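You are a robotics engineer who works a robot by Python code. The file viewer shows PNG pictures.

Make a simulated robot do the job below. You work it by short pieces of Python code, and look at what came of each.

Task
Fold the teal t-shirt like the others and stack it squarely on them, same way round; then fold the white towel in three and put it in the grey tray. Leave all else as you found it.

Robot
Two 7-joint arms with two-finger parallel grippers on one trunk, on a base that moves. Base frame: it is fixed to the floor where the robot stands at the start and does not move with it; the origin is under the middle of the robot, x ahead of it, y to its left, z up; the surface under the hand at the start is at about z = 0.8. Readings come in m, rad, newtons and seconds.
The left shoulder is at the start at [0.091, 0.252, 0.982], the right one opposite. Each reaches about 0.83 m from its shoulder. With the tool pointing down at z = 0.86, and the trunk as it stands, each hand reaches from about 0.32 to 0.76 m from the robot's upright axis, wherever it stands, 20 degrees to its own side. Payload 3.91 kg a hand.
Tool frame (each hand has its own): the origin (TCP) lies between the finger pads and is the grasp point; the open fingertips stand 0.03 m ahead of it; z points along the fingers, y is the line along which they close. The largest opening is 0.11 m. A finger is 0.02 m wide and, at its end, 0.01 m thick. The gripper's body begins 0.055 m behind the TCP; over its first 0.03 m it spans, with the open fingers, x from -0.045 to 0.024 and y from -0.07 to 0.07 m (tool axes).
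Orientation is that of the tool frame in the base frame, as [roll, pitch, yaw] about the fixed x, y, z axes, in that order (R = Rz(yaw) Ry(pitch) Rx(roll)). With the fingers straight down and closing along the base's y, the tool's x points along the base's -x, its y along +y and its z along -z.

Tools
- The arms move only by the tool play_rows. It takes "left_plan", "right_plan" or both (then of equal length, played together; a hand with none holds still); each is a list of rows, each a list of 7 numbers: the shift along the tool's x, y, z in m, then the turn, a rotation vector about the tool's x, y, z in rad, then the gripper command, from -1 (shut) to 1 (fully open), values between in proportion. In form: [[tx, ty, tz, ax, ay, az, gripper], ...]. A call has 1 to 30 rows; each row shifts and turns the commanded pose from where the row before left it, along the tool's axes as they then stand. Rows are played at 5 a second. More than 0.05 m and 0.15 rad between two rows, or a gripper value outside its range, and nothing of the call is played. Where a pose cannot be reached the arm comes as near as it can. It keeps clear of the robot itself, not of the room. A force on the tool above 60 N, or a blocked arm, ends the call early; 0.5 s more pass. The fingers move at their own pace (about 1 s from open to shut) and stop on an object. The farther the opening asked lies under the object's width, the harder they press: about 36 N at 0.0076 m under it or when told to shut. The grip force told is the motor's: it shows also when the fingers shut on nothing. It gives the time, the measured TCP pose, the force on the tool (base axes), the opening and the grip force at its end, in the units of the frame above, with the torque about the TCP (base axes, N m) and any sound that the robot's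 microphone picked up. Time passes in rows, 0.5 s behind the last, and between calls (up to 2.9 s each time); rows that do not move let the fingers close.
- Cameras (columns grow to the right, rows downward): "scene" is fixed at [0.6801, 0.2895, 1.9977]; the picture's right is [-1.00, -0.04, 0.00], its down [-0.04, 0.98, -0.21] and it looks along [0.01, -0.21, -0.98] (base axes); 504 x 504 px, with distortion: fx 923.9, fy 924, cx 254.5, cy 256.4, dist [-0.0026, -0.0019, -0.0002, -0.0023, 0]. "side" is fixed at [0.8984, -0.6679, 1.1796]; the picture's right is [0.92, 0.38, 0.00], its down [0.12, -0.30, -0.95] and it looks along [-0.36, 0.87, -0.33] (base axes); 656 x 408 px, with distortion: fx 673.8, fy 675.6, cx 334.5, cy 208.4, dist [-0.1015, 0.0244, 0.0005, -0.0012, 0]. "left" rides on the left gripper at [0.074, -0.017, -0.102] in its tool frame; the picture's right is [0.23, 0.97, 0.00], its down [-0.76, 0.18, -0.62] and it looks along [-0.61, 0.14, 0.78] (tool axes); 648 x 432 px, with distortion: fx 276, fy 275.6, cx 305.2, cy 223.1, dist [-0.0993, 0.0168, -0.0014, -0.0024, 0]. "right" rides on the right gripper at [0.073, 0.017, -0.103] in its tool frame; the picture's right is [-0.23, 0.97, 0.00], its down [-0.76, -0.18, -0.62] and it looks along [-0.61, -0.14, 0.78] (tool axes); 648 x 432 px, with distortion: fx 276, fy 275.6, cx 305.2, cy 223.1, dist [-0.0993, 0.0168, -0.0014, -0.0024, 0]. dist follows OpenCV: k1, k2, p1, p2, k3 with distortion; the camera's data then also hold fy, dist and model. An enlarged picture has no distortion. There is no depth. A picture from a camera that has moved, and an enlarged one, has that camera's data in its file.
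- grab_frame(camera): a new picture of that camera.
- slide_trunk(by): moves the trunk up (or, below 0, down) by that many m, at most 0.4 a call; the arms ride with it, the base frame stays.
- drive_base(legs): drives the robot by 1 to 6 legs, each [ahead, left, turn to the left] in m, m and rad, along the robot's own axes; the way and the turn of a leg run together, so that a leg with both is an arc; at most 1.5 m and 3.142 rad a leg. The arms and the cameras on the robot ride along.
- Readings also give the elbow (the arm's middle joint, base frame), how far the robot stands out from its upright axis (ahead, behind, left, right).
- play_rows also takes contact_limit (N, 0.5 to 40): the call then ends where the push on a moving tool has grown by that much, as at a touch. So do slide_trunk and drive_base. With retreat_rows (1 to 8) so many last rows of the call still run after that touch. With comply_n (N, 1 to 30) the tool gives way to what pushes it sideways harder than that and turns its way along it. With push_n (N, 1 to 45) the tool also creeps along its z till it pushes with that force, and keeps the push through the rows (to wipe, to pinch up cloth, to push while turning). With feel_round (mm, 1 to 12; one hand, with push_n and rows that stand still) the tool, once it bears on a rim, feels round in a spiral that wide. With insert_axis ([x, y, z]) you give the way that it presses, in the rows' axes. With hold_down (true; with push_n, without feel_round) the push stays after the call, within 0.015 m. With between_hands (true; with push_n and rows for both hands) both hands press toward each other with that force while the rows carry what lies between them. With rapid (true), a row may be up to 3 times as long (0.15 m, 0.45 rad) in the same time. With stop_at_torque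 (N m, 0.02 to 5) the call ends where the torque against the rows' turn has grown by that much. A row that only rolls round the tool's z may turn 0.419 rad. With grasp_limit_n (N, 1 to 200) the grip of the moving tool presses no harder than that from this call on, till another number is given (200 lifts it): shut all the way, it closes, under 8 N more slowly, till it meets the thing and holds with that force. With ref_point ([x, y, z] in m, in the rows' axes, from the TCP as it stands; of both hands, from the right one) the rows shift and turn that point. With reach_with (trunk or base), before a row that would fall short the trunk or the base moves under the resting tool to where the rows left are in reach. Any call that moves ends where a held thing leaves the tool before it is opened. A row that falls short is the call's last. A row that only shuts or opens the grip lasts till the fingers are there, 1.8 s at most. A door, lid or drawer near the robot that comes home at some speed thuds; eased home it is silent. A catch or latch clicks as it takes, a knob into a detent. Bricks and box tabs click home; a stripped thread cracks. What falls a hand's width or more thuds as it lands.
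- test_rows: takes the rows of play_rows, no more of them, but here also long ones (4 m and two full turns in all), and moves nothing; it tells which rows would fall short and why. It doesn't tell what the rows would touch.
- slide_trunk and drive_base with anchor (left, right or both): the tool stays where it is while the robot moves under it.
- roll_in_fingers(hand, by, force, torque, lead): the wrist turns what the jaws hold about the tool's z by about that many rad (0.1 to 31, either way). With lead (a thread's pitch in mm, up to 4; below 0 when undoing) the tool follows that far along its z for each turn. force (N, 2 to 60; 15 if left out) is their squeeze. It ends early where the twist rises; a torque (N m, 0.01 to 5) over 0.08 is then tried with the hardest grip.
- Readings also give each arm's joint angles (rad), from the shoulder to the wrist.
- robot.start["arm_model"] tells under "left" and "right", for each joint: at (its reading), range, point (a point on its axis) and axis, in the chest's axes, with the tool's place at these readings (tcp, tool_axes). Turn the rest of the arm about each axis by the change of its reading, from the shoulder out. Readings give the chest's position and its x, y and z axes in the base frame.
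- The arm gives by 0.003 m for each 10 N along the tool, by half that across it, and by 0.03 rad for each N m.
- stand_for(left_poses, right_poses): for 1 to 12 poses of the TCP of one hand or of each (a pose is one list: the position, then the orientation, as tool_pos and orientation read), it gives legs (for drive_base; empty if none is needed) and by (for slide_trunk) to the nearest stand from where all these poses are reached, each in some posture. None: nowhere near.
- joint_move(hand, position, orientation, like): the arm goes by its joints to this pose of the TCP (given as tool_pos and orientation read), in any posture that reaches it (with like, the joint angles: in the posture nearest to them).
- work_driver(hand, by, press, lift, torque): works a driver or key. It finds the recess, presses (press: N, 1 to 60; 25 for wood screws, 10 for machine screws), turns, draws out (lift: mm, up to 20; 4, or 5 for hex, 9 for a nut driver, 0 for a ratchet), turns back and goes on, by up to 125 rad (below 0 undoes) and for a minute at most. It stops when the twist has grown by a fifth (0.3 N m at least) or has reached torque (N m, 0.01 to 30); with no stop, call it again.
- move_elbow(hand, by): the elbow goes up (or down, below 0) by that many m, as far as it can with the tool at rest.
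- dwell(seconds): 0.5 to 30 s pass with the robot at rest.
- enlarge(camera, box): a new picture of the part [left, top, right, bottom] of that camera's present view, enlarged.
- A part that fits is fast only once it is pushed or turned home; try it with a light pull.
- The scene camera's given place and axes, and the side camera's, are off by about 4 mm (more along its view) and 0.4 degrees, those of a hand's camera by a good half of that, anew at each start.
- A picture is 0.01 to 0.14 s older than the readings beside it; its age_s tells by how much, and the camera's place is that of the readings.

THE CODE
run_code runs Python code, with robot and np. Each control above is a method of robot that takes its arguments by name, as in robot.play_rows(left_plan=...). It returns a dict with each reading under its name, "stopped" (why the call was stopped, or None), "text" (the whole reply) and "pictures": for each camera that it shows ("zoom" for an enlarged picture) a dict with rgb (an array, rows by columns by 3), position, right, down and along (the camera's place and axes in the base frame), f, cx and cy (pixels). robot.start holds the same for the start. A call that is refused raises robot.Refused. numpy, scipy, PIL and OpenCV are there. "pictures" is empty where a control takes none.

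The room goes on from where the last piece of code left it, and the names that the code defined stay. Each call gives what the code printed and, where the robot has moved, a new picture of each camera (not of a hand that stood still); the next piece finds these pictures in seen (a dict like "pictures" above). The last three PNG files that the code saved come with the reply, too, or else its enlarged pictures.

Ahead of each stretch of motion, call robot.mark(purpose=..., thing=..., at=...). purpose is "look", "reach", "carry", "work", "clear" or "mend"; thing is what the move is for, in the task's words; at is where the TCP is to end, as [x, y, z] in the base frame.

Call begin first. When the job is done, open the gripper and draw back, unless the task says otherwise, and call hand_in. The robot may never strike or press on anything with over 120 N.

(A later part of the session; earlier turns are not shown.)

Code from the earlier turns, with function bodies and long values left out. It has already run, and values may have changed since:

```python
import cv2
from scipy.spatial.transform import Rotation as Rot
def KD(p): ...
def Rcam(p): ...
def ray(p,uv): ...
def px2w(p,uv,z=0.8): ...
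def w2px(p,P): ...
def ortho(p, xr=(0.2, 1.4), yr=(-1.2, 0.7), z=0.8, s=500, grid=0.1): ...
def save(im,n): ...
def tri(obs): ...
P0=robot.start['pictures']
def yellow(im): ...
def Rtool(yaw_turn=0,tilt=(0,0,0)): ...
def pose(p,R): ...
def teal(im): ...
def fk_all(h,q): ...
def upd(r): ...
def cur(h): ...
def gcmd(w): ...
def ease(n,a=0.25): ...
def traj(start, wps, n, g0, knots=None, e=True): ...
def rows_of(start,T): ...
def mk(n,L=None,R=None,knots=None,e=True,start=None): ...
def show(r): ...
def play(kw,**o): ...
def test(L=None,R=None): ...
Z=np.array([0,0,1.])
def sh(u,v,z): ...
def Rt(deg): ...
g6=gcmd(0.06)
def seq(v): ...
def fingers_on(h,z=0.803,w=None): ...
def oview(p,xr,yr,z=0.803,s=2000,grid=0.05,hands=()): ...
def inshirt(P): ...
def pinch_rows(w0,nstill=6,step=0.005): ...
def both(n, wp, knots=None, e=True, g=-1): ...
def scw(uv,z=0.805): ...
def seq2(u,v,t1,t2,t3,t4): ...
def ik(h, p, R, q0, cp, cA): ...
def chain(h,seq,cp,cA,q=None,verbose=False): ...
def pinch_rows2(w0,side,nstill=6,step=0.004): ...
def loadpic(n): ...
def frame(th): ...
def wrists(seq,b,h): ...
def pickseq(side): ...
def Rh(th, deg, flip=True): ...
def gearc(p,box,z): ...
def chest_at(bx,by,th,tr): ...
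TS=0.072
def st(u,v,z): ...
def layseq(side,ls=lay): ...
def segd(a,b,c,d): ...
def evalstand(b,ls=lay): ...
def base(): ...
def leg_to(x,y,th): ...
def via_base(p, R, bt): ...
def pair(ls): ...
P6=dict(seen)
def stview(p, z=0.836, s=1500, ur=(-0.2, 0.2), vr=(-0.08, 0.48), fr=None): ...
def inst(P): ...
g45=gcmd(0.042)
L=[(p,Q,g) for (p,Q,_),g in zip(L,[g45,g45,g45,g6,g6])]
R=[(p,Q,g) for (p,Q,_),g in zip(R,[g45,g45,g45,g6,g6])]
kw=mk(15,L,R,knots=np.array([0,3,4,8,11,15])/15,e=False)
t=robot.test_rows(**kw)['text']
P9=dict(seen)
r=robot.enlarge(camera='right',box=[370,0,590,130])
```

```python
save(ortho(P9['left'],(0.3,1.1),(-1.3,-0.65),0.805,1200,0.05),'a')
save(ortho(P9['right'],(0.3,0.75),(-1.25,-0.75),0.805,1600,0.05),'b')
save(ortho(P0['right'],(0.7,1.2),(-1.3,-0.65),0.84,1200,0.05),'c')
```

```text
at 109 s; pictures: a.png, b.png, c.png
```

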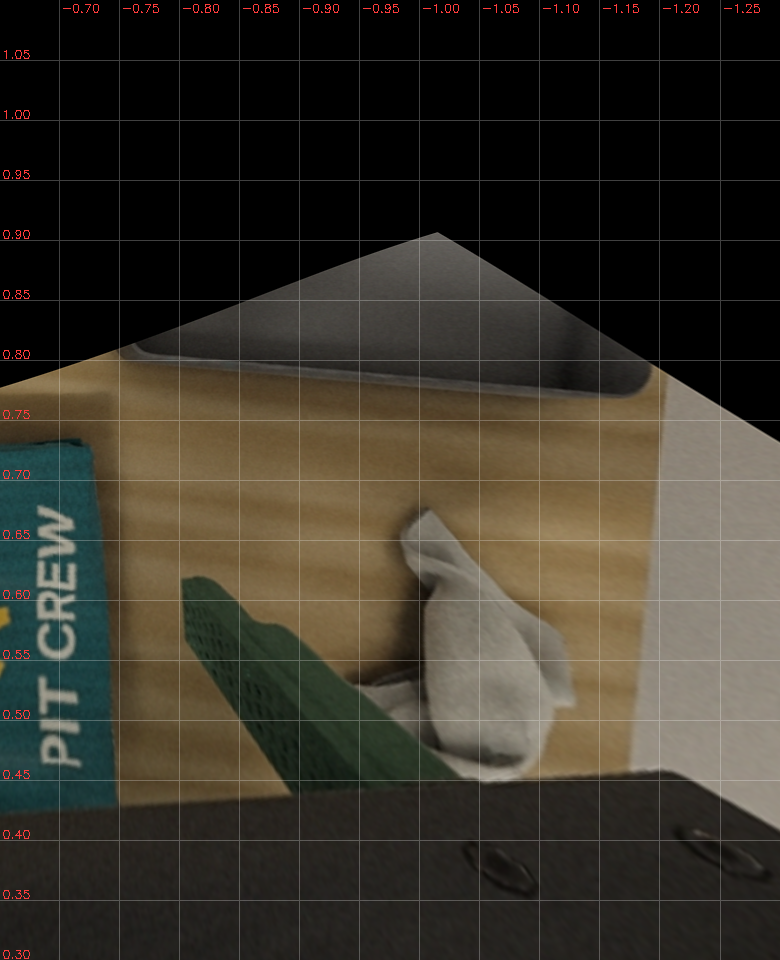

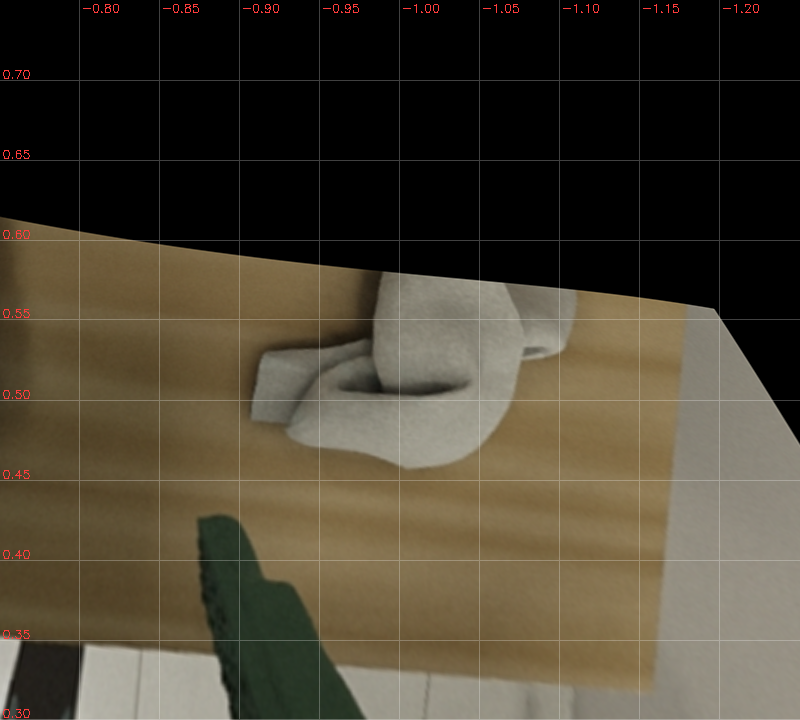

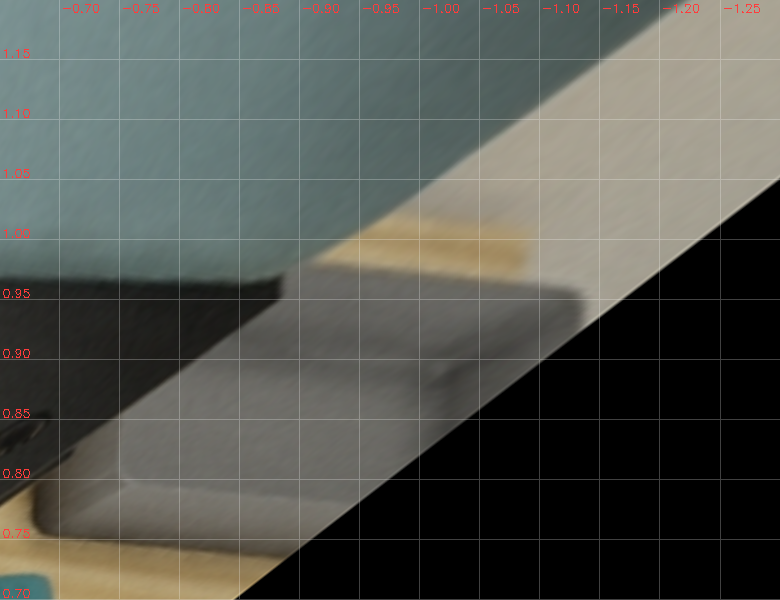

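```python
p=loadpic('057_right'); print('feet',px2w(p,[(190,231),(68,236),(83,235),(110,279),(125,285)],0.0).round(2).tolist())
print('skirting',px2w(P6['right'],[(553,235),(630,115)],0.0).round(2).tolist(),px2w(P6['right'],[(545,235)],0.0).round(2).tolist())
print('skirting',px2w(P9['right'],[(500,225),(512,198)],0.0).round(2).tolist())
save(cv2.resize(p['rgb'][180:432,0:300],None,fx=3,fy=3,interpolation=cv2.INTER_CUBIC),'a')
p=loadpic('060_right');save(cv2.resize(p['rgb'][150:432,0:300],None,fx=3,fy=3,interpolation=cv2.INTER_CUBIC),'b')
print('C1',tri([(P9['zl'],(426,49)),(P6['zt'],(557,90))]))
print('C2',tri([(P9['zr'],(42,339)),(P6['zt'],(196,248))]))
print('C2b',tri([(P9['zr'],(62,238)),(P6['zt'],(261,221))]))
print('C3',tri([(P9['zr'],(86,347)),(P6['zt'],(224,273))]))
```

```text
feet [[-0.73, -1.02, 0.0], [-2.01, -0.93, 0.0], [-1.8, -0.94, 0.0], [-2.05, -1.48, 0.0], [-1.92, -1.57, 0.0]]
skirting [[-0.79, -1.65, 0.0], [-0.03, -1.74, -0.0]] [[-0.78, -1.59, 0.0]]
skirting [[-0.51, -1.76, 0.0], [-0.32, -1.78, 0.0]]
C1 (array([ 0.67527513, -1.01455912,  0.79768245]), [array([-0.3,  0.7]), array([ 0.2, -0.6])])
C2 (array([ 0.48662189, -0.90896848,  0.80128967]), [array([ 0.3, -1.6]), array([-0.8,  0.7])])
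C2b (array([ 0.53017308, -0.9136149 ,  0.81371123]), [array([ 0.1, -0.4]), array([-0.2,  0.1])])
C3 (array([ 0.48347179, -0.92507066,  0.81926958]), [array([-0.2,  1.4]), array([ 0.6, -0.6])])
at 109 s; pictures: a.png, b.png
```

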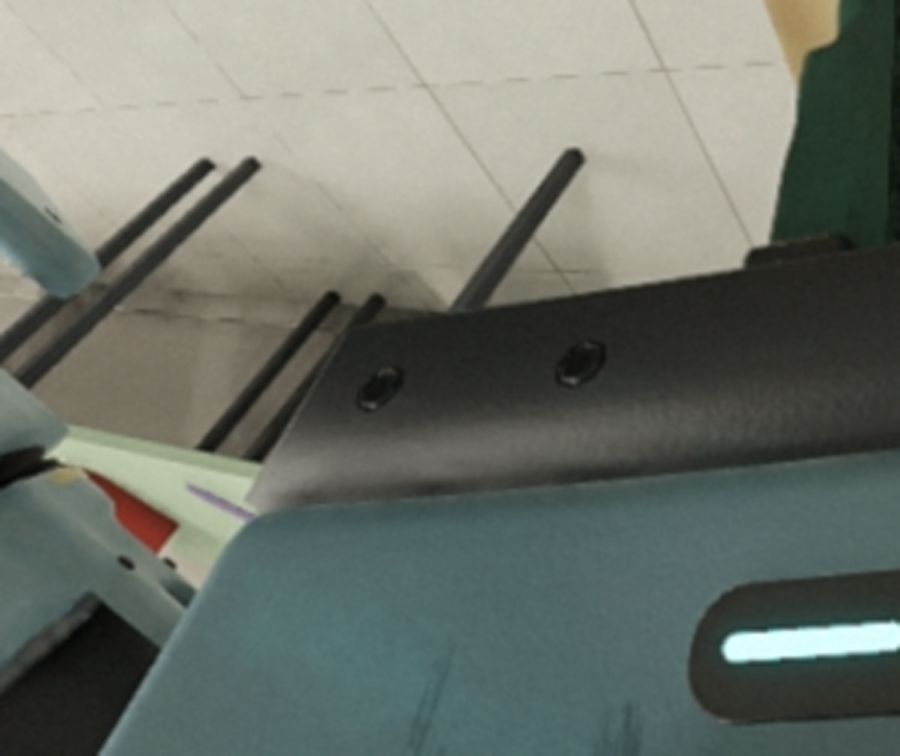

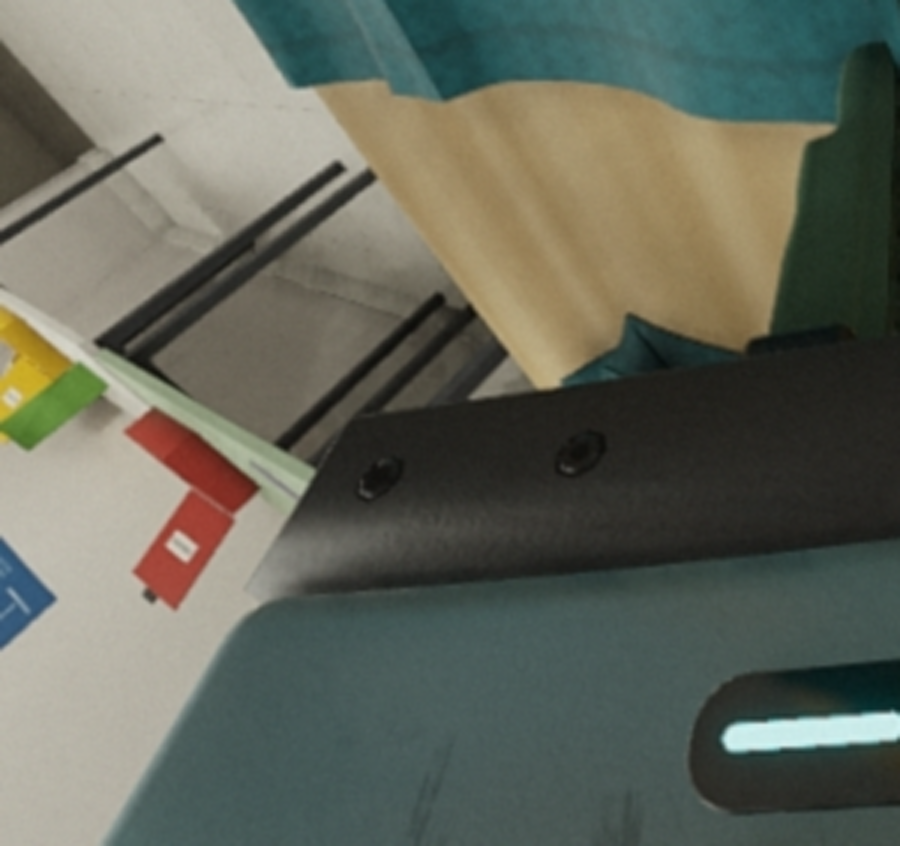

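```python
robot.mark(purpose='reach',thing='white towel',at=[0.66,-1.015,0.84])
r=upd(robot.drive_base(legs=[leg_to(0.105,-0.93,-0.07)])); show(r)
```

```text
t 112.5 stopped None base [0.1172, -0.9317, -0.072]
  left [0.6305, -0.9303, 1.0522] [-3.141, -0.002, 0.15] F [0.1, 0.0, 0.1] open 0.0599 0.0 q [1.737, 0.223, -1.604, 1.309, 1.578, -1.539, -1.838]
  right [0.4581, -1.0681, 1.0503] [3.14, -0.004, 0.147] F [-0.1, 0.3, 0.4] open 0.0597 0.0 q [1.993, 0.56, -1.892, 2.115, -1.478, 1.304, 1.293]
at 112 s; pictures: scene, right, left, side
```

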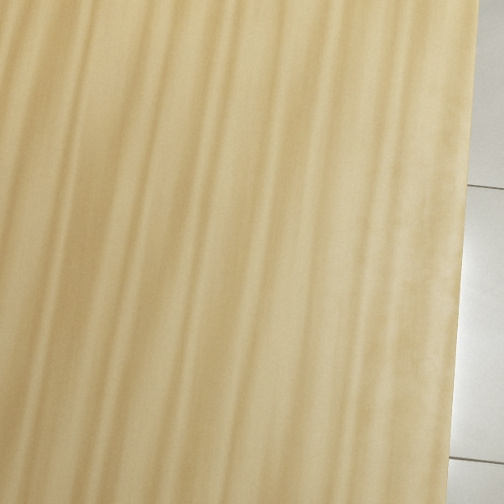

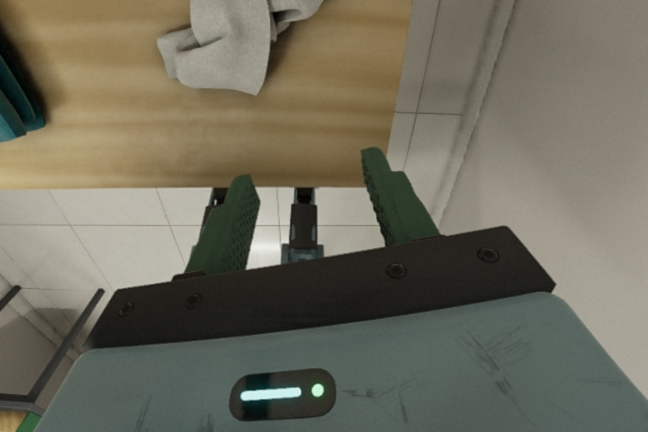

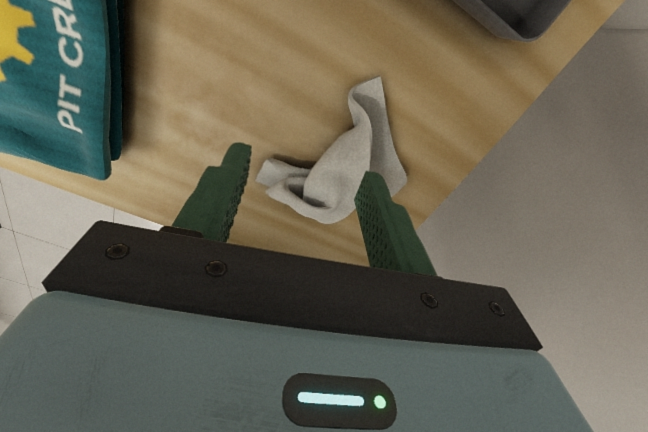

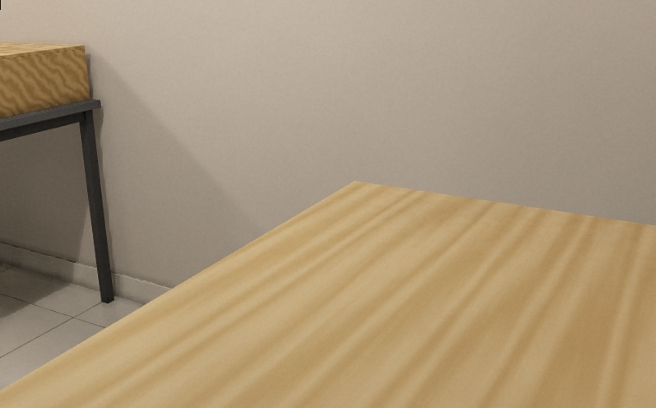

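```python
P10=dict(seen)
r=robot.enlarge(camera='left',box=[240,60,430,240]); P10['zl']=r['pictures']['zoom']; save(cv2.resize(P10['zl']['rgb'],None,fx=1.6,fy=1.6,interpolation=cv2.INTER_CUBIC),'z1')
r=robot.enlarge(camera='right',box=[145,0,335,110]); P10['zr']=r['pictures']['zoom']; save(cv2.resize(P10['zr']['rgb'],None,fx=1.6,fy=1.6,interpolation=cv2.INTER_CUBIC),'z2')
save(ortho(P10['zl'],(0.42,0.72),(-1.15,-0.87),0.81,2500,0.05),'a')
```

```text
at 112 s; pictures: z1.png, z2.png, a.png
```

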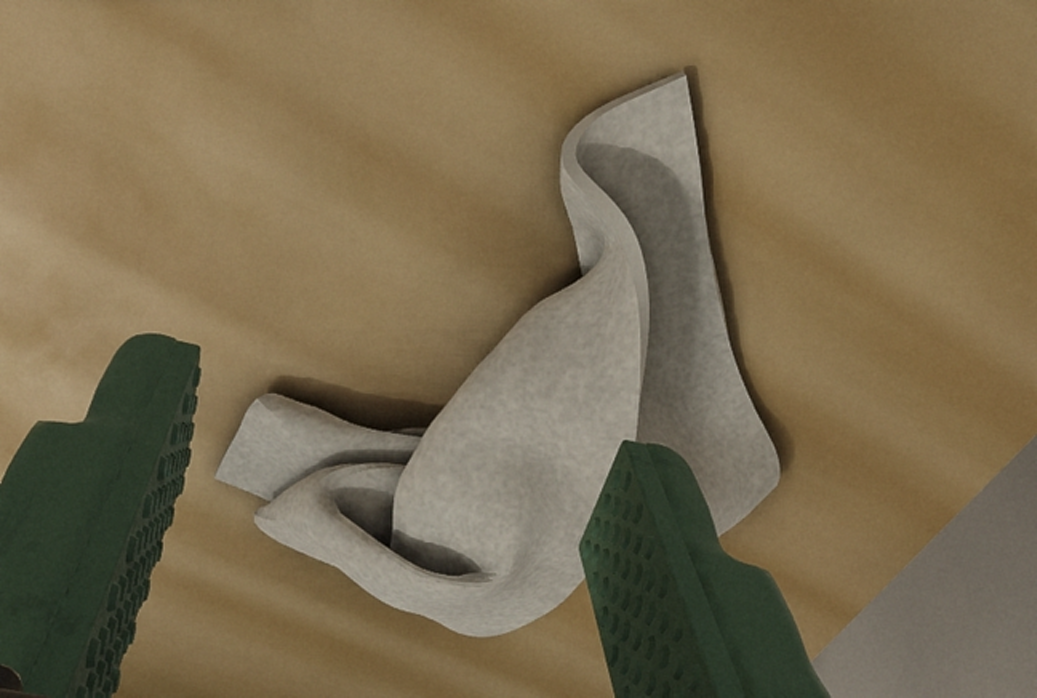

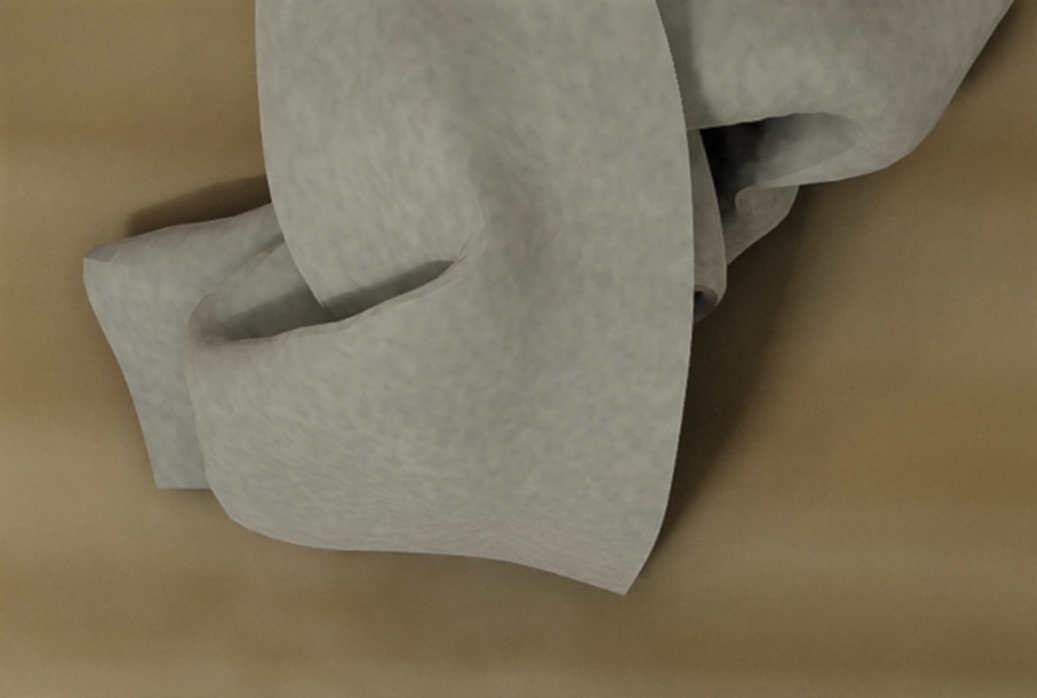

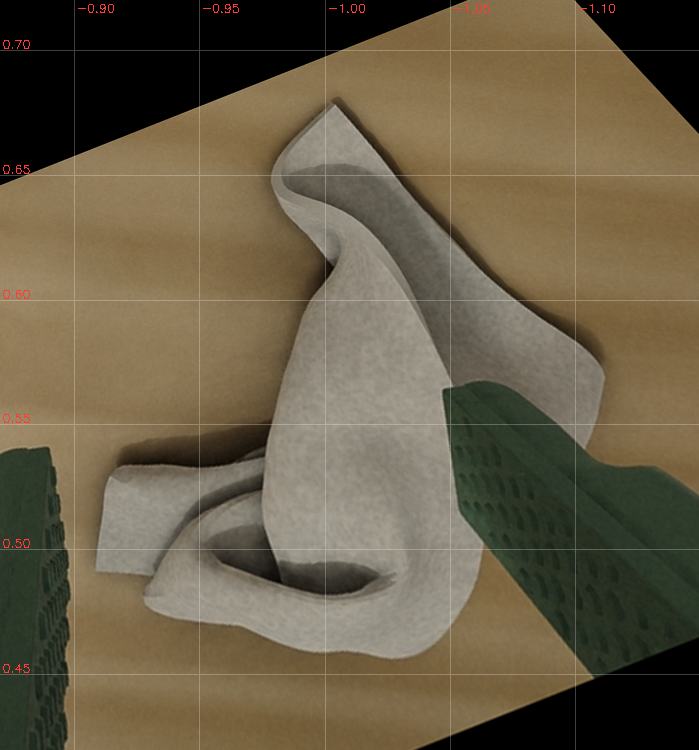

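```python
def white(im):
    im=np.asarray(im).astype(int); return (im[...,0]-im[...,2]<28)&(im.sum(2)>200)
print('C4',tri([(P9['zr'],(239,368)),(P10['zr'],(391,371))]))
print('C1',tri([(P9['zl'],(426,50)),(P6['zt'],(557,91)),(P10['zl'],(428,46))]))
print('pocket r',tri([(P9['zr'],(358,228)),(P10['zr'],(292,157)),(P10['zl'],(310,361))]))
print('pocket l',tri([(P9['zr'],(160,273)),(P10['zr'],(124,212))]))
def curve_tri(p1,c1,p2,c2):
    c2=np.array(c2,float); t=np.linspace(0,len(c2)-1,400); D=np.c_[np.interp(t,range(len(c2)),c2[:,0]),np.interp(t,range(len(c2)),c2[:,1])]
    d2=ray(p2,D); out=[]
    for uv in c1:
        d1=ray(p1,[uv])[0]; n=np.cross(d1,d2); n/=np.linalg.norm(n,axis=1,keepdims=True)
        e=np.abs(n@(p2['position']-p1['position'])); i=e.argmin(); X,_=tri([(p1,uv),(p2,D[i])]); out.append(np.r_[X,e[i]])
    return np.array(out).round(4)
print(curve_tri(P10['zr'],[(412,3),(428,70),(434,150),(431,220),(424,280),(412,335),(391,371)],P9['zr'],[(462,0),(466,70),(463,125),(445,178),(415,238),(380,285),(340,325),(290,352),(239,368)]))
print('near edge',curve_tri(P9['zr'],[(215,362),(180,357),(140,359),(105,360)],P10['zr'],[(391,371),(340,355),(290,346),(220,343),(175,338),(145,322)]))
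print('curl',tri([(P9['zl'],(345,103)),(P10['zl'],(354,98))]))
for z in (0.803,): print(px2w(P10['zl'],[(428,46),(380,64),(440,130),(455,215),(487,290)],z).round(3))
```

```text
C4 (array([ 0.45559431, -1.00855314,  0.79935066]), [array([ 0.3, -0.9]), array([0. , 1.2])])
C1 (array([ 0.67680873, -1.00582356,  0.80502335]), [array([-3.4, -0.6]), array([ 4.3, -1.3]), array([-0.4,  3. ])])
pocket r (array([ 0.52530404, -1.00620268,  0.86932822]), [array([ 4.3, -1.7]), array([2. , 1.1]), array([-2.5, -1. ])])
pocket l (array([ 0.51605347, -0.94575944,  0.84422447]), [array([ 0.1, -0.2]), array([0. , 0.3])])
[[ 5.5450e-01 -1.0413e+00  8.5150e-01  1.0000e-04]
 [ 5.4070e-01 -1.0431e+00  8.5150e-01  1.0000e-04]
 [ 5.2330e-01 -1.0418e+00  8.5050e-01  1.0000e-04]
 [ 5.0680e-01 -1.0379e+00  8.4830e-01  2.0000e-04]
 [ 4.9070e-01 -1.0323e+00  8.4260e-01  1.0000e-04]
 [ 4.7280e-01 -1.0234e+00  8.2790e-01  0.0000e+00]
 [ 4.5670e-01 -1.0093e+00  8.0250e-01  0.0000e+00]]
near edge [[ 4.839e-01 -9.637e-01  8.662e-01  0.000e+00]
 [ 4.733e-01 -9.683e-01  8.222e-01  0.000e+00]
 [ 4.416e-01 -9.879e-01  7.209e-01  0.000e+00]
 [ 4.275e-01 -9.840e-01  6.679e-01  6.000e-04]]
curl (array([ 0.64469735, -0.97975751,  0.81670491]), [array([ 1.2, -1.2]), array([-1.1,  1.4])])
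[[ 0.678 -1.006  0.803]
 [ 0.662 -0.988  0.803]
 [ 0.646 -1.033  0.803]
 [ 0.609 -1.066  0.803]
 [ 0.575 -1.112  0.803]]
at 112 s; pictures: none, as the robot has not moved
```

```python
def Ryaw(yaw,tilt=(0,0,0)): return Rot.from_rotvec(tilt)*Rot.from_euler('xyz',[np.pi,0,yaw])
C1=np.array([0.676,-1.006,0]); tb=np.array([-0.70,-0.714,0]); ta=np.array([0.714,-0.70,0])
yawC=np.arctan2(ta[1],ta[0]); print(yawC)
g42=gcmd(0.042)
pc=C1+0.036*tb-0.014*ta
robot.mark(purpose='reach',thing='white towel',at=list(pc+0.835*Z))
Lr=[(np.array([0.56,-0.76,1.06]),Ryaw(0.7),g6),(np.array([0.55,-0.68,1.06]),Ryaw(1.0),g6)]
Rr=[(np.array([0.58,-1.06,1.0]),Ryaw(-0.35),g42),(pc+0.895*Z,Ryaw(yawC),g42)]
test(Lr+[Lr[-1]]*2,Rr+[(pc+0.832*Z,Ryaw(yawC),g42),(np.array([0.55,-1.08,1.3]),Ryaw(-1.0),g42)])
kw=mk(11,Lr,Rr,knots=np.array([0,0.55,1])); t=robot.test_rows(**kw)['text']; print(t)
if 'every row' in t: r=play(kw)
```

```text
-0.7754974968094597
every row is in reach
every row is in reach
t 115.1 stopped None base [0.1171, -0.932, -0.072]
  left [0.5498, -0.6804, 1.0605] [-3.142, -0.001, 0.998] F [0.3, -0.5, -0.1] open 0.0599 0.1 q [1.756, 1.007, -1.6, 1.967, 1.574, -1.557, -1.115]
  right [0.6399, -1.0223, 0.8951] [3.138, 0.002, -0.78] F [0.1, 0.3, 0.3] open 0.0421 0.1 q [1.614, 0.126, -1.941, 1.075, -1.489, 1.18, 1.667]
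  > left joints allow a turn about the tool's z of: [1.745, -4.014]
  > right joints allow a turn about the tool's z of: [1.396, -4.538]
at 115 s; pictures: scene, right, left, side
```

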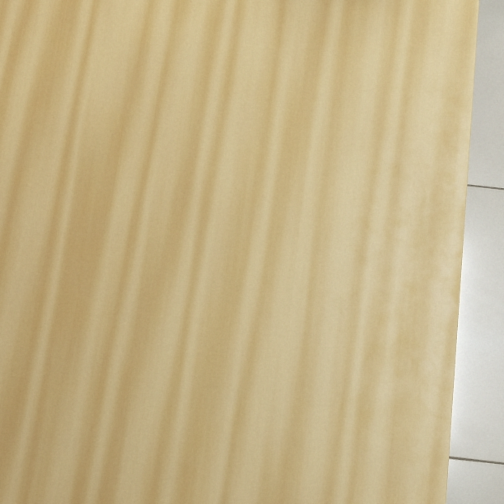

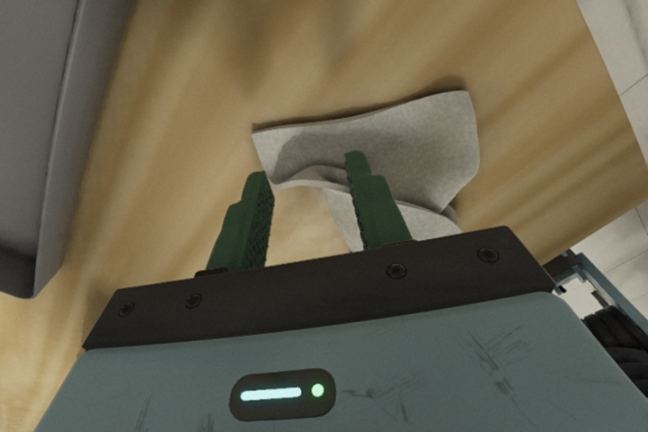

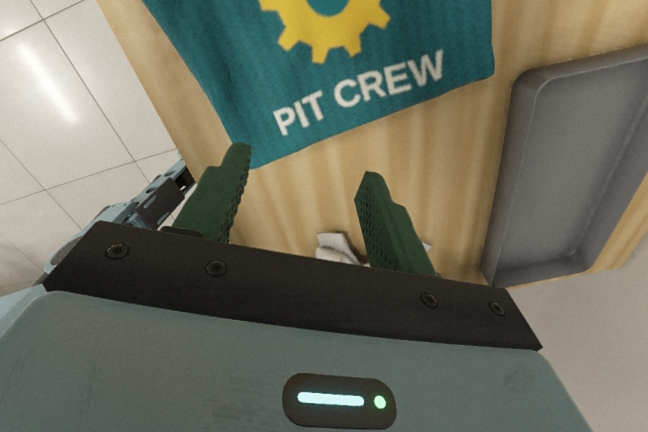

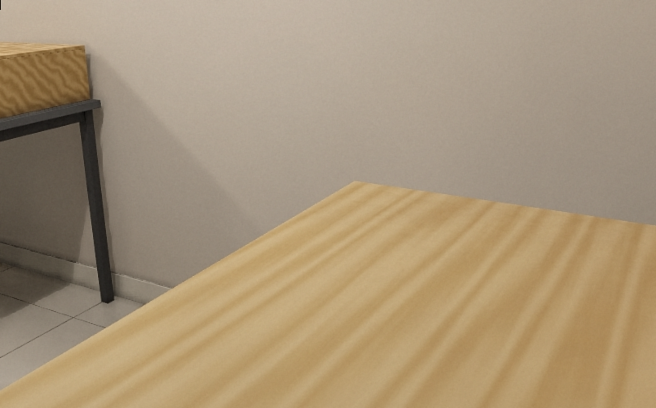

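```python
P11=dict(seen)
save(oview(seen['right'],(0.54,0.72),(-1.13,-0.95),z=0.804,s=3500,hands=['right']),'a')
r=robot.enlarge(camera='left',box=[460,20,648,300]); P11['zl']=r['pictures']['zoom']; save(P11['zl']['rgb'],'z1')
save(ortho(P11['zl'],(0.72,1.1),(-1.2,-0.68),0.84,1500,0.05),'b')
print(tri([(seen['right'],(252,131)),(P10['zl'],(428,46))]))
```

```text
(array([ 0.67608123, -1.00610725,  0.8021706 ]), [array([-2.1, -1.3]), array([-1.9,  3.7])])
at 115 s; pictures: a.png, z1.png, b.png
```

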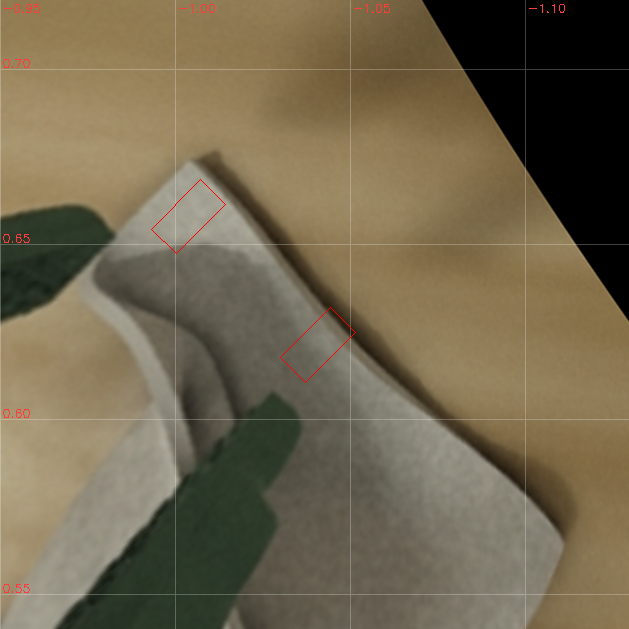

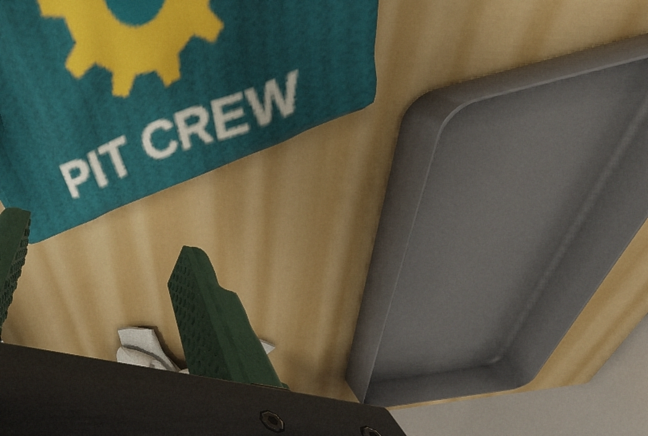

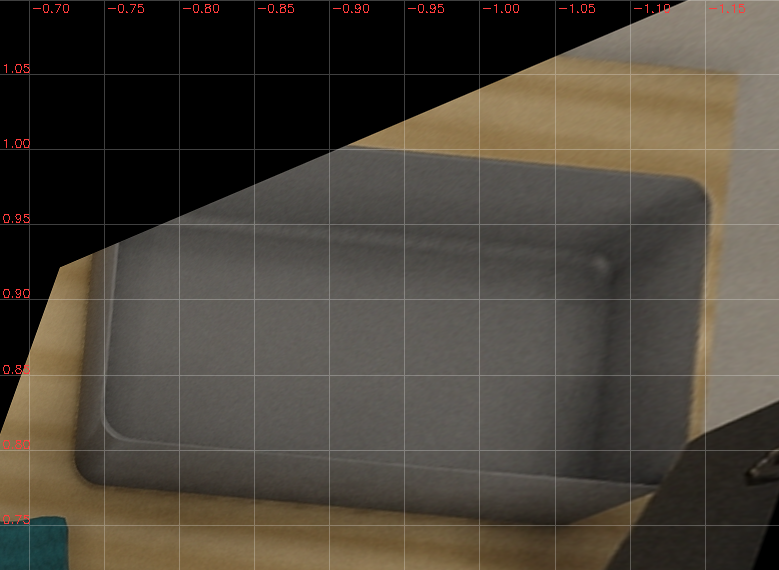

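```python
pc=C1+0.037*tb-0.018*ta
r=play(mk(5,R=[(pc+0.84*Z,Ryaw(yawC),g42)]))
robot.mark(purpose='work',thing='white towel',at=list(pc+0.833*Z))
ws=[0.042]*6+list(np.arange(0.038,0.0139,-0.004))+[0.007,0,0,0,0]
r=play({'right_plan':[[0,0,0,0,0,0,gcmd(w)] for w in ws]},push_n=7)
```

```text
t 116.5 stopped None base [0.1171, -0.932, -0.072]
  left [0.5497, -0.6807, 1.0605] [-3.14, -0.002, 0.996] F [0.0, -0.3, 0.2] open 0.0599 0.1 q [1.756, 1.007, -1.6, 1.967, 1.574, -1.557, -1.115]
  right [0.6375, -1.0201, 0.8401] [-3.138, -0.005, -0.77] F [0.0, -0.1, 0.3] open 0.0421 0.0 q [1.511, 0.075, -1.965, 0.96, -1.531, 1.105, 1.621]
  > right joints allow a turn about the tool's z of: [1.396, -4.538]
t 125.2 stopped None base [0.1171, -0.932, -0.072]
  left [0.5491, -0.6809, 1.0606] [-3.14, -0.002, 0.998] F [0.0, -0.5, 0.3] open 0.0599 0.0 q [1.756, 1.007, -1.6, 1.965, 1.574, -1.557, -1.115]
  right [0.6378, -1.0196, 0.8323] [-3.138, -0.003, -0.773] F [-1.2, -0.8, 6.8] open 0.0062 7.2 q [1.492, 0.065, -1.963, 0.929, -1.531, 1.098, 1.607]
  > right joints allow a turn about the tool's z of: [1.396, -4.538]
at 125 s; pictures: scene, right, side
```

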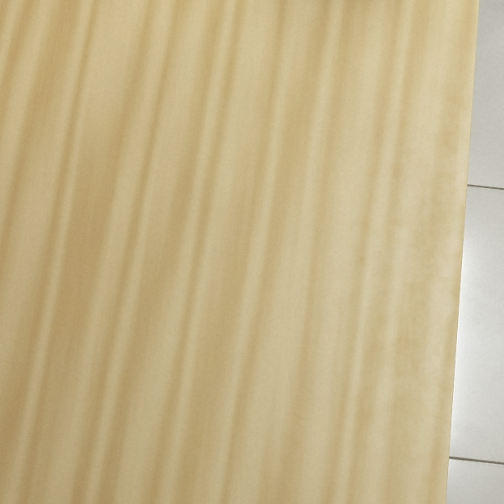

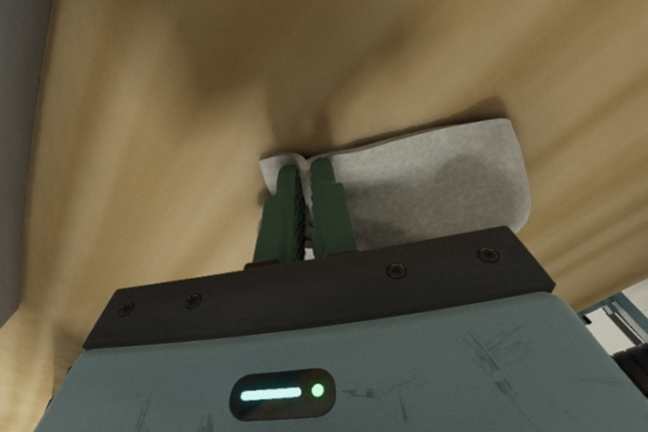

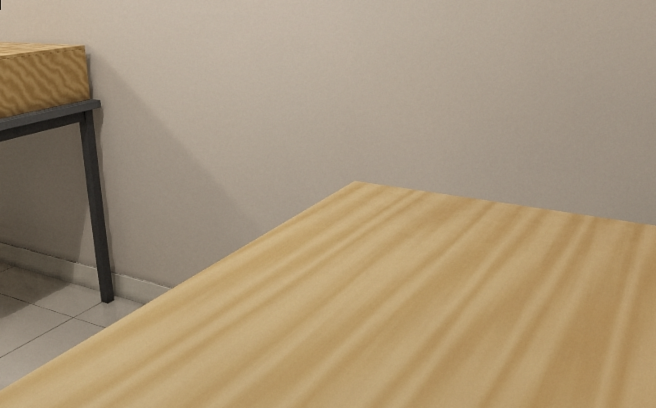

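```python
r=robot.enlarge(camera='right',box=[245,120,375,260]); save(r['pictures']['zoom']['rgb'],'z0')
robot.mark(purpose='carry',thing='white towel',at=[0.58,-1.03,1.3])
r=play(mk(8,R=[(pc+0.836*Z,Ryaw(yawC),-1),(np.array([0.63,-1.02,0.93]),Ryaw(yawC),-1)],knots=np.array([0,0.25,1]),e=False))
r=robot.enlarge(camera='right',box=[220,90,460,280]); save(r['pictures']['zoom']['rgb'],'z1')
```

```text
t 127.3 stopped None base [0.1171, -0.932, -0.072]
  left [0.5495, -0.6809, 1.0602] [-3.14, -0.002, 0.998] F [-0.3, -0.3, -0.2] open 0.0599 0.1 q [1.756, 1.007, -1.6, 1.965, 1.574, -1.557, -1.115]
  right [0.6308, -1.0202, 0.9268] [3.14, 0.002, -0.774] F [0.2, -0.4, 0.0] open 0.0057 5.3 q [1.672, 0.169, -1.915, 1.19, -1.492, 1.22, 1.721]
  > right joints allow a turn about the tool's z of: [1.222, -4.712]
at 127 s; pictures: scene, right, side, z0.png, z1.png
```

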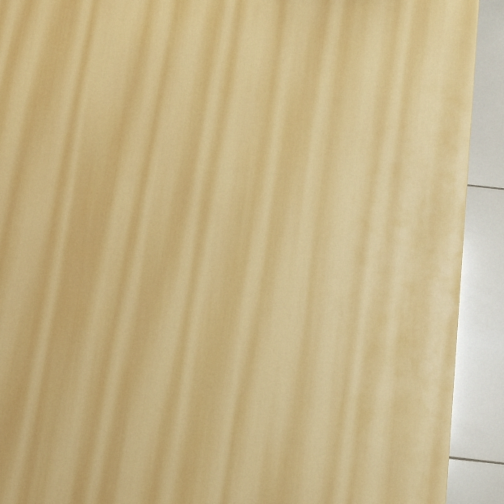

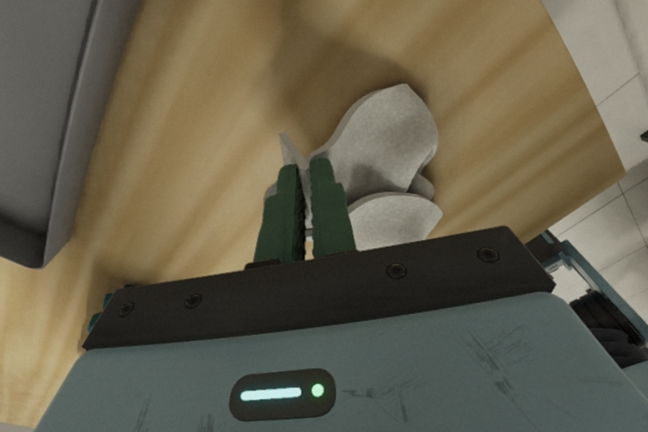

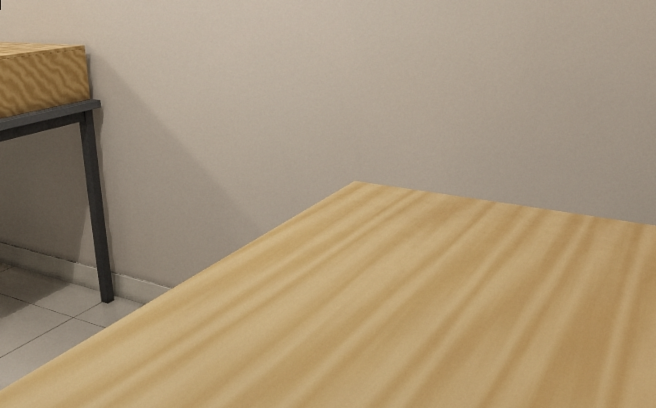

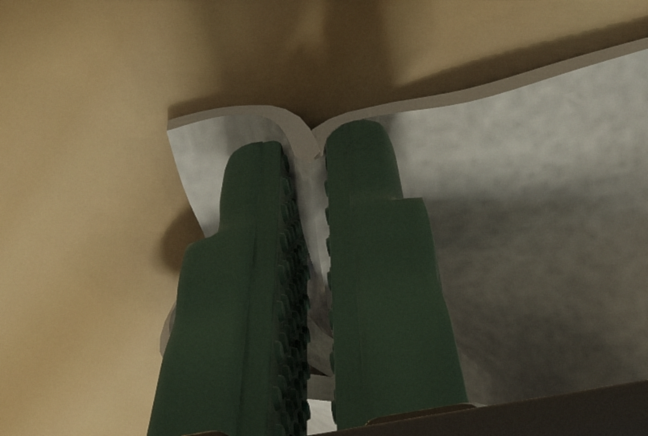

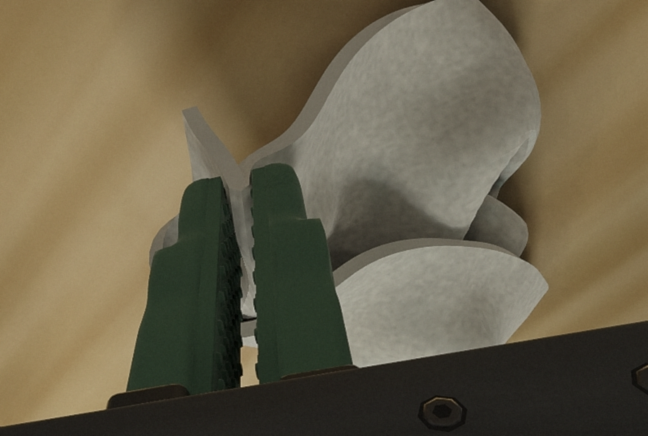

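```python
r=play(mk(9,R=[(np.array([0.60,-1.02,1.09]),Ryaw(-0.9),-1)]))
```

```text
t 129.4 stopped None base [0.1171, -0.932, -0.072]
  left [0.5498, -0.6809, 1.0602] [-3.14, -0.002, 0.998] F [0.3, 0.1, 0.4] open 0.0599 0.0 q [1.754, 1.005, -1.602, 1.963, 1.574, -1.555, -1.117]
  right [0.5988, -1.0202, 1.0896] [3.142, 0.004, -0.897] F [-0.1, 0.0, -0.2] open 0.0057 5.9 q [1.955, 0.281, -1.806, 1.457, -1.335, 1.424, 1.962]
  > right joints allow a turn about the tool's z of: [1.047, -4.887]
at 130 s; pictures: scene, right, side
```

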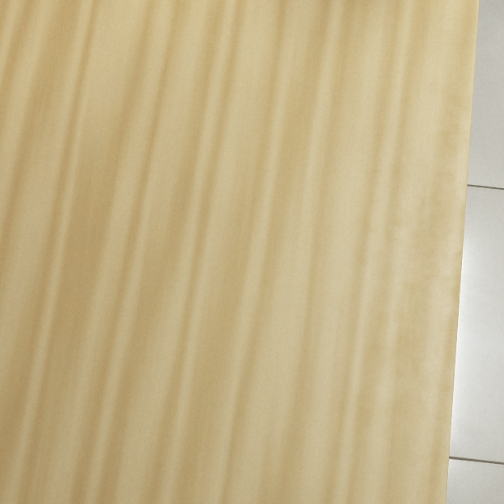

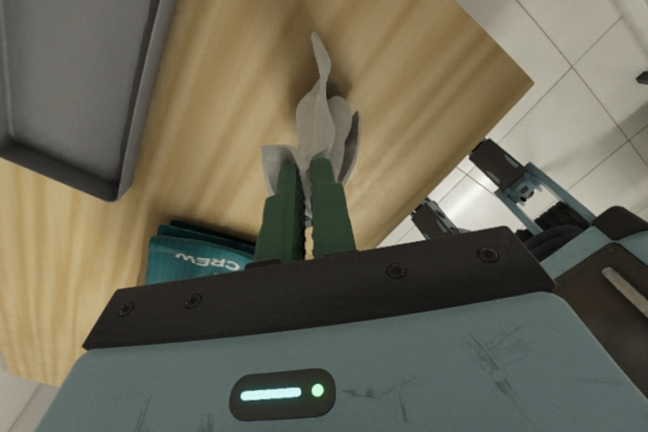

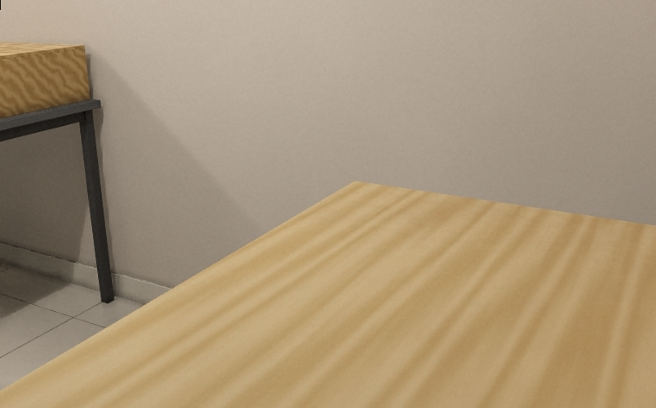

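```python
kw=mk(10,R=[(np.array([0.57,-1.06,1.31]),Ryaw(-0.9),-1)]); t=robot.test_rows(**kw)['text']; print(t)
if 'every row' in t:
    r=play(kw)
    r=robot.enlarge(camera='right',box=[220,10,420,240]); save(r['pictures']['zoom']['rgb'],'z1')
    save(robot.grab_frame(camera='left')['pictures']['left']['rgb'],'l')
```

```text
every row is in reach
t 133.9 stopped None base [0.1171, -0.932, -0.072]
  left [0.5496, -0.6808, 1.0605] [-3.14, -0.002, 0.998] F [0.0, -0.2, 0.3] open 0.0599 0.1 q [1.754, 1.005, -1.602, 1.963, 1.574, -1.555, -1.117]
  right [0.5692, -1.0597, 1.3108] [3.14, -0.001, -0.906] F [-0.1, 0.2, 0.1] open 0.0057 5.4 q [2.267, 0.342, -1.62, 1.346, -1.103, 1.808, 1.885]
  > right joints allow a turn about the tool's z of: [1.571, -4.887]
at 135 s; pictures: scene, right, side, z1.png, l.png
```

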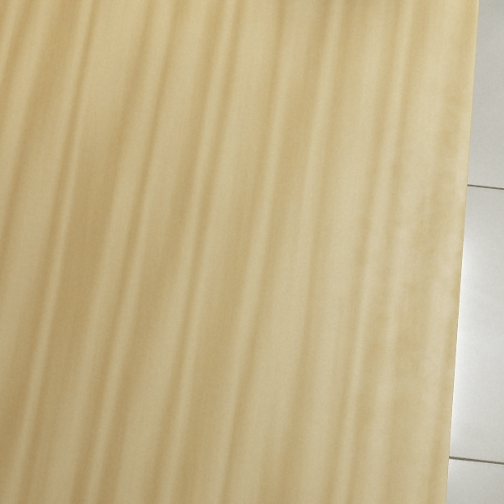

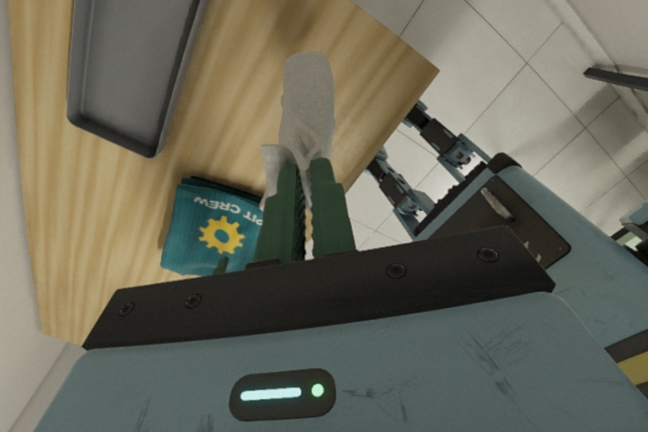

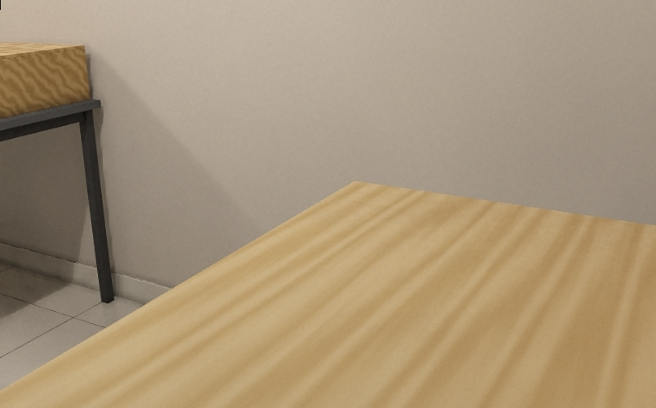

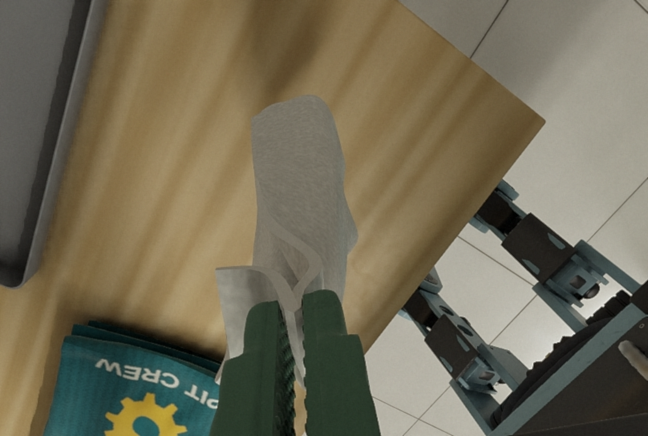

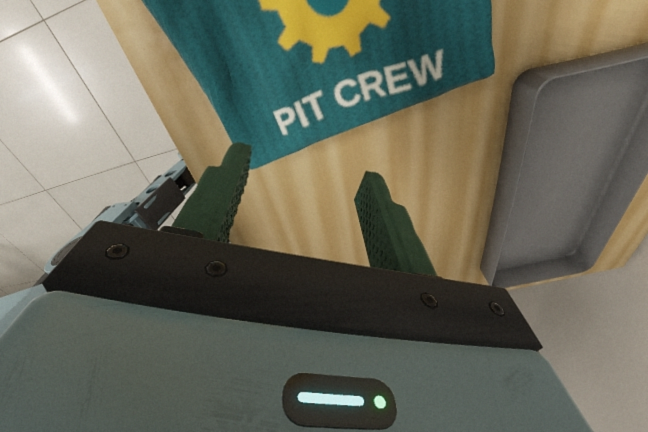

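```python
P12=dict(seen)
for z in (0.8,0.82,0.84,0.86,0.9): print(z,w2px(P11['left'],[0.57,-1.06,z]).round(0))
print('shadow tip',px2w(seen['right'],[(284,55)],0.8))
save(ortho(seen['right'],(0.3,1.1),(-1.3,-0.25),0.8,900,0.05),'a')
r=robot.enlarge(camera='right',box=[150,165,280,285]); save(r['pictures']['zoom']['rgb'],'z1'); P12['zs']=r['pictures']['zoom']
save(stview(P12['zs'],0.855,1300),'b')
```

```text
0.8 [[379. 277.]]
0.82 [[381. 284.]]
0.84 [[383. 293.]]
0.86 [[385. 301.]]
0.9 [[390. 320.]]
shadow tip [[ 0.60932803 -1.05042675  0.8       ]]
at 137 s; pictures: a.png, z1.png, b.png
```

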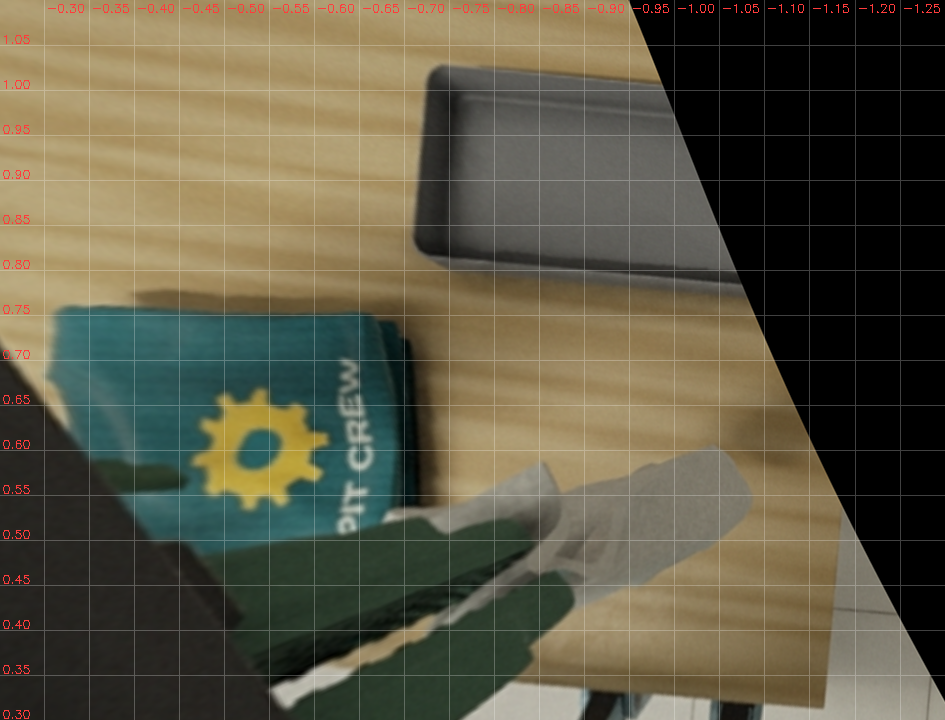

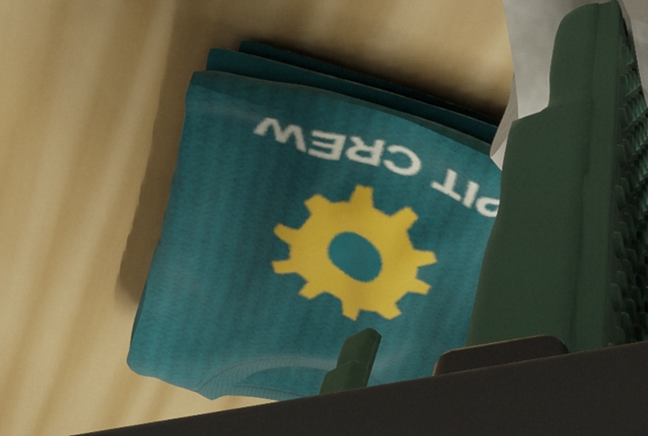

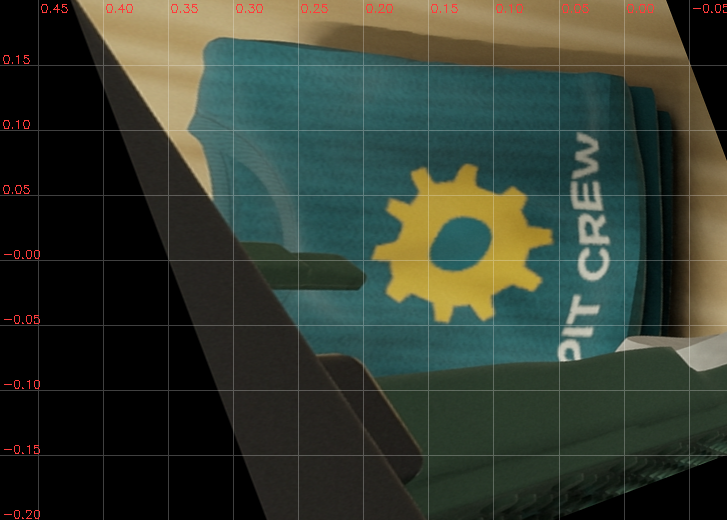

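```python
robot.mark(purpose='carry',thing='white towel',at=[0.62,-0.03,1.38])
Rr=[(np.array([0.57,-1.06,1.38]),Ryaw(-0.9,(0,-0.2,0)),-1)]
kw=mk(4,R=Rr); t=robot.test_rows(**kw)['text']; print(t)
if 'every row' in t:
    r=play(kw)
    r=upd(robot.drive_base(legs=[leg_to(0.135,-0.58,-0.07)])); show(r)
```

```text
every row is in reach
t 138.6 stopped None base [0.1171, -0.932, -0.072]
  left [0.5495, -0.6807, 1.0607] [-3.14, -0.002, 0.998] F [0.1, -0.1, 0.3] open 0.0599 0.0 q [1.761, 1.009, -1.597, 1.97, 1.576, -1.56, -1.114]
  right [0.5705, -1.0596, 1.38] [-2.985, -0.131, -0.906] F [0.1, -0.2, -0.4] open 0.0057 5.8 q [2.416, 0.34, -1.606, 1.326, -1.159, 1.785, 1.854]
  > right joints allow a turn about the tool's z of: [1.222, -4.887]
t 142.6 stopped None base [0.132, -0.5825, -0.072]
  left [0.5654, -0.3301, 1.0606] [-3.14, -0.002, 1.0] F [-0.2, -0.3, 0.5] open 0.0599 0.0 q [1.761, 1.009, -1.597, 1.97, 1.576, -1.56, -1.114]
  right [0.5874, -0.71, 1.3793] [-2.981, -0.124, -0.904] F [-0.1, 0.0, -0.4] open 0.0057 5.7 q [2.414, 0.344, -1.604, 1.328, -1.155, 1.782, 1.855]
at 143 s; pictures: scene, right, left, side
```

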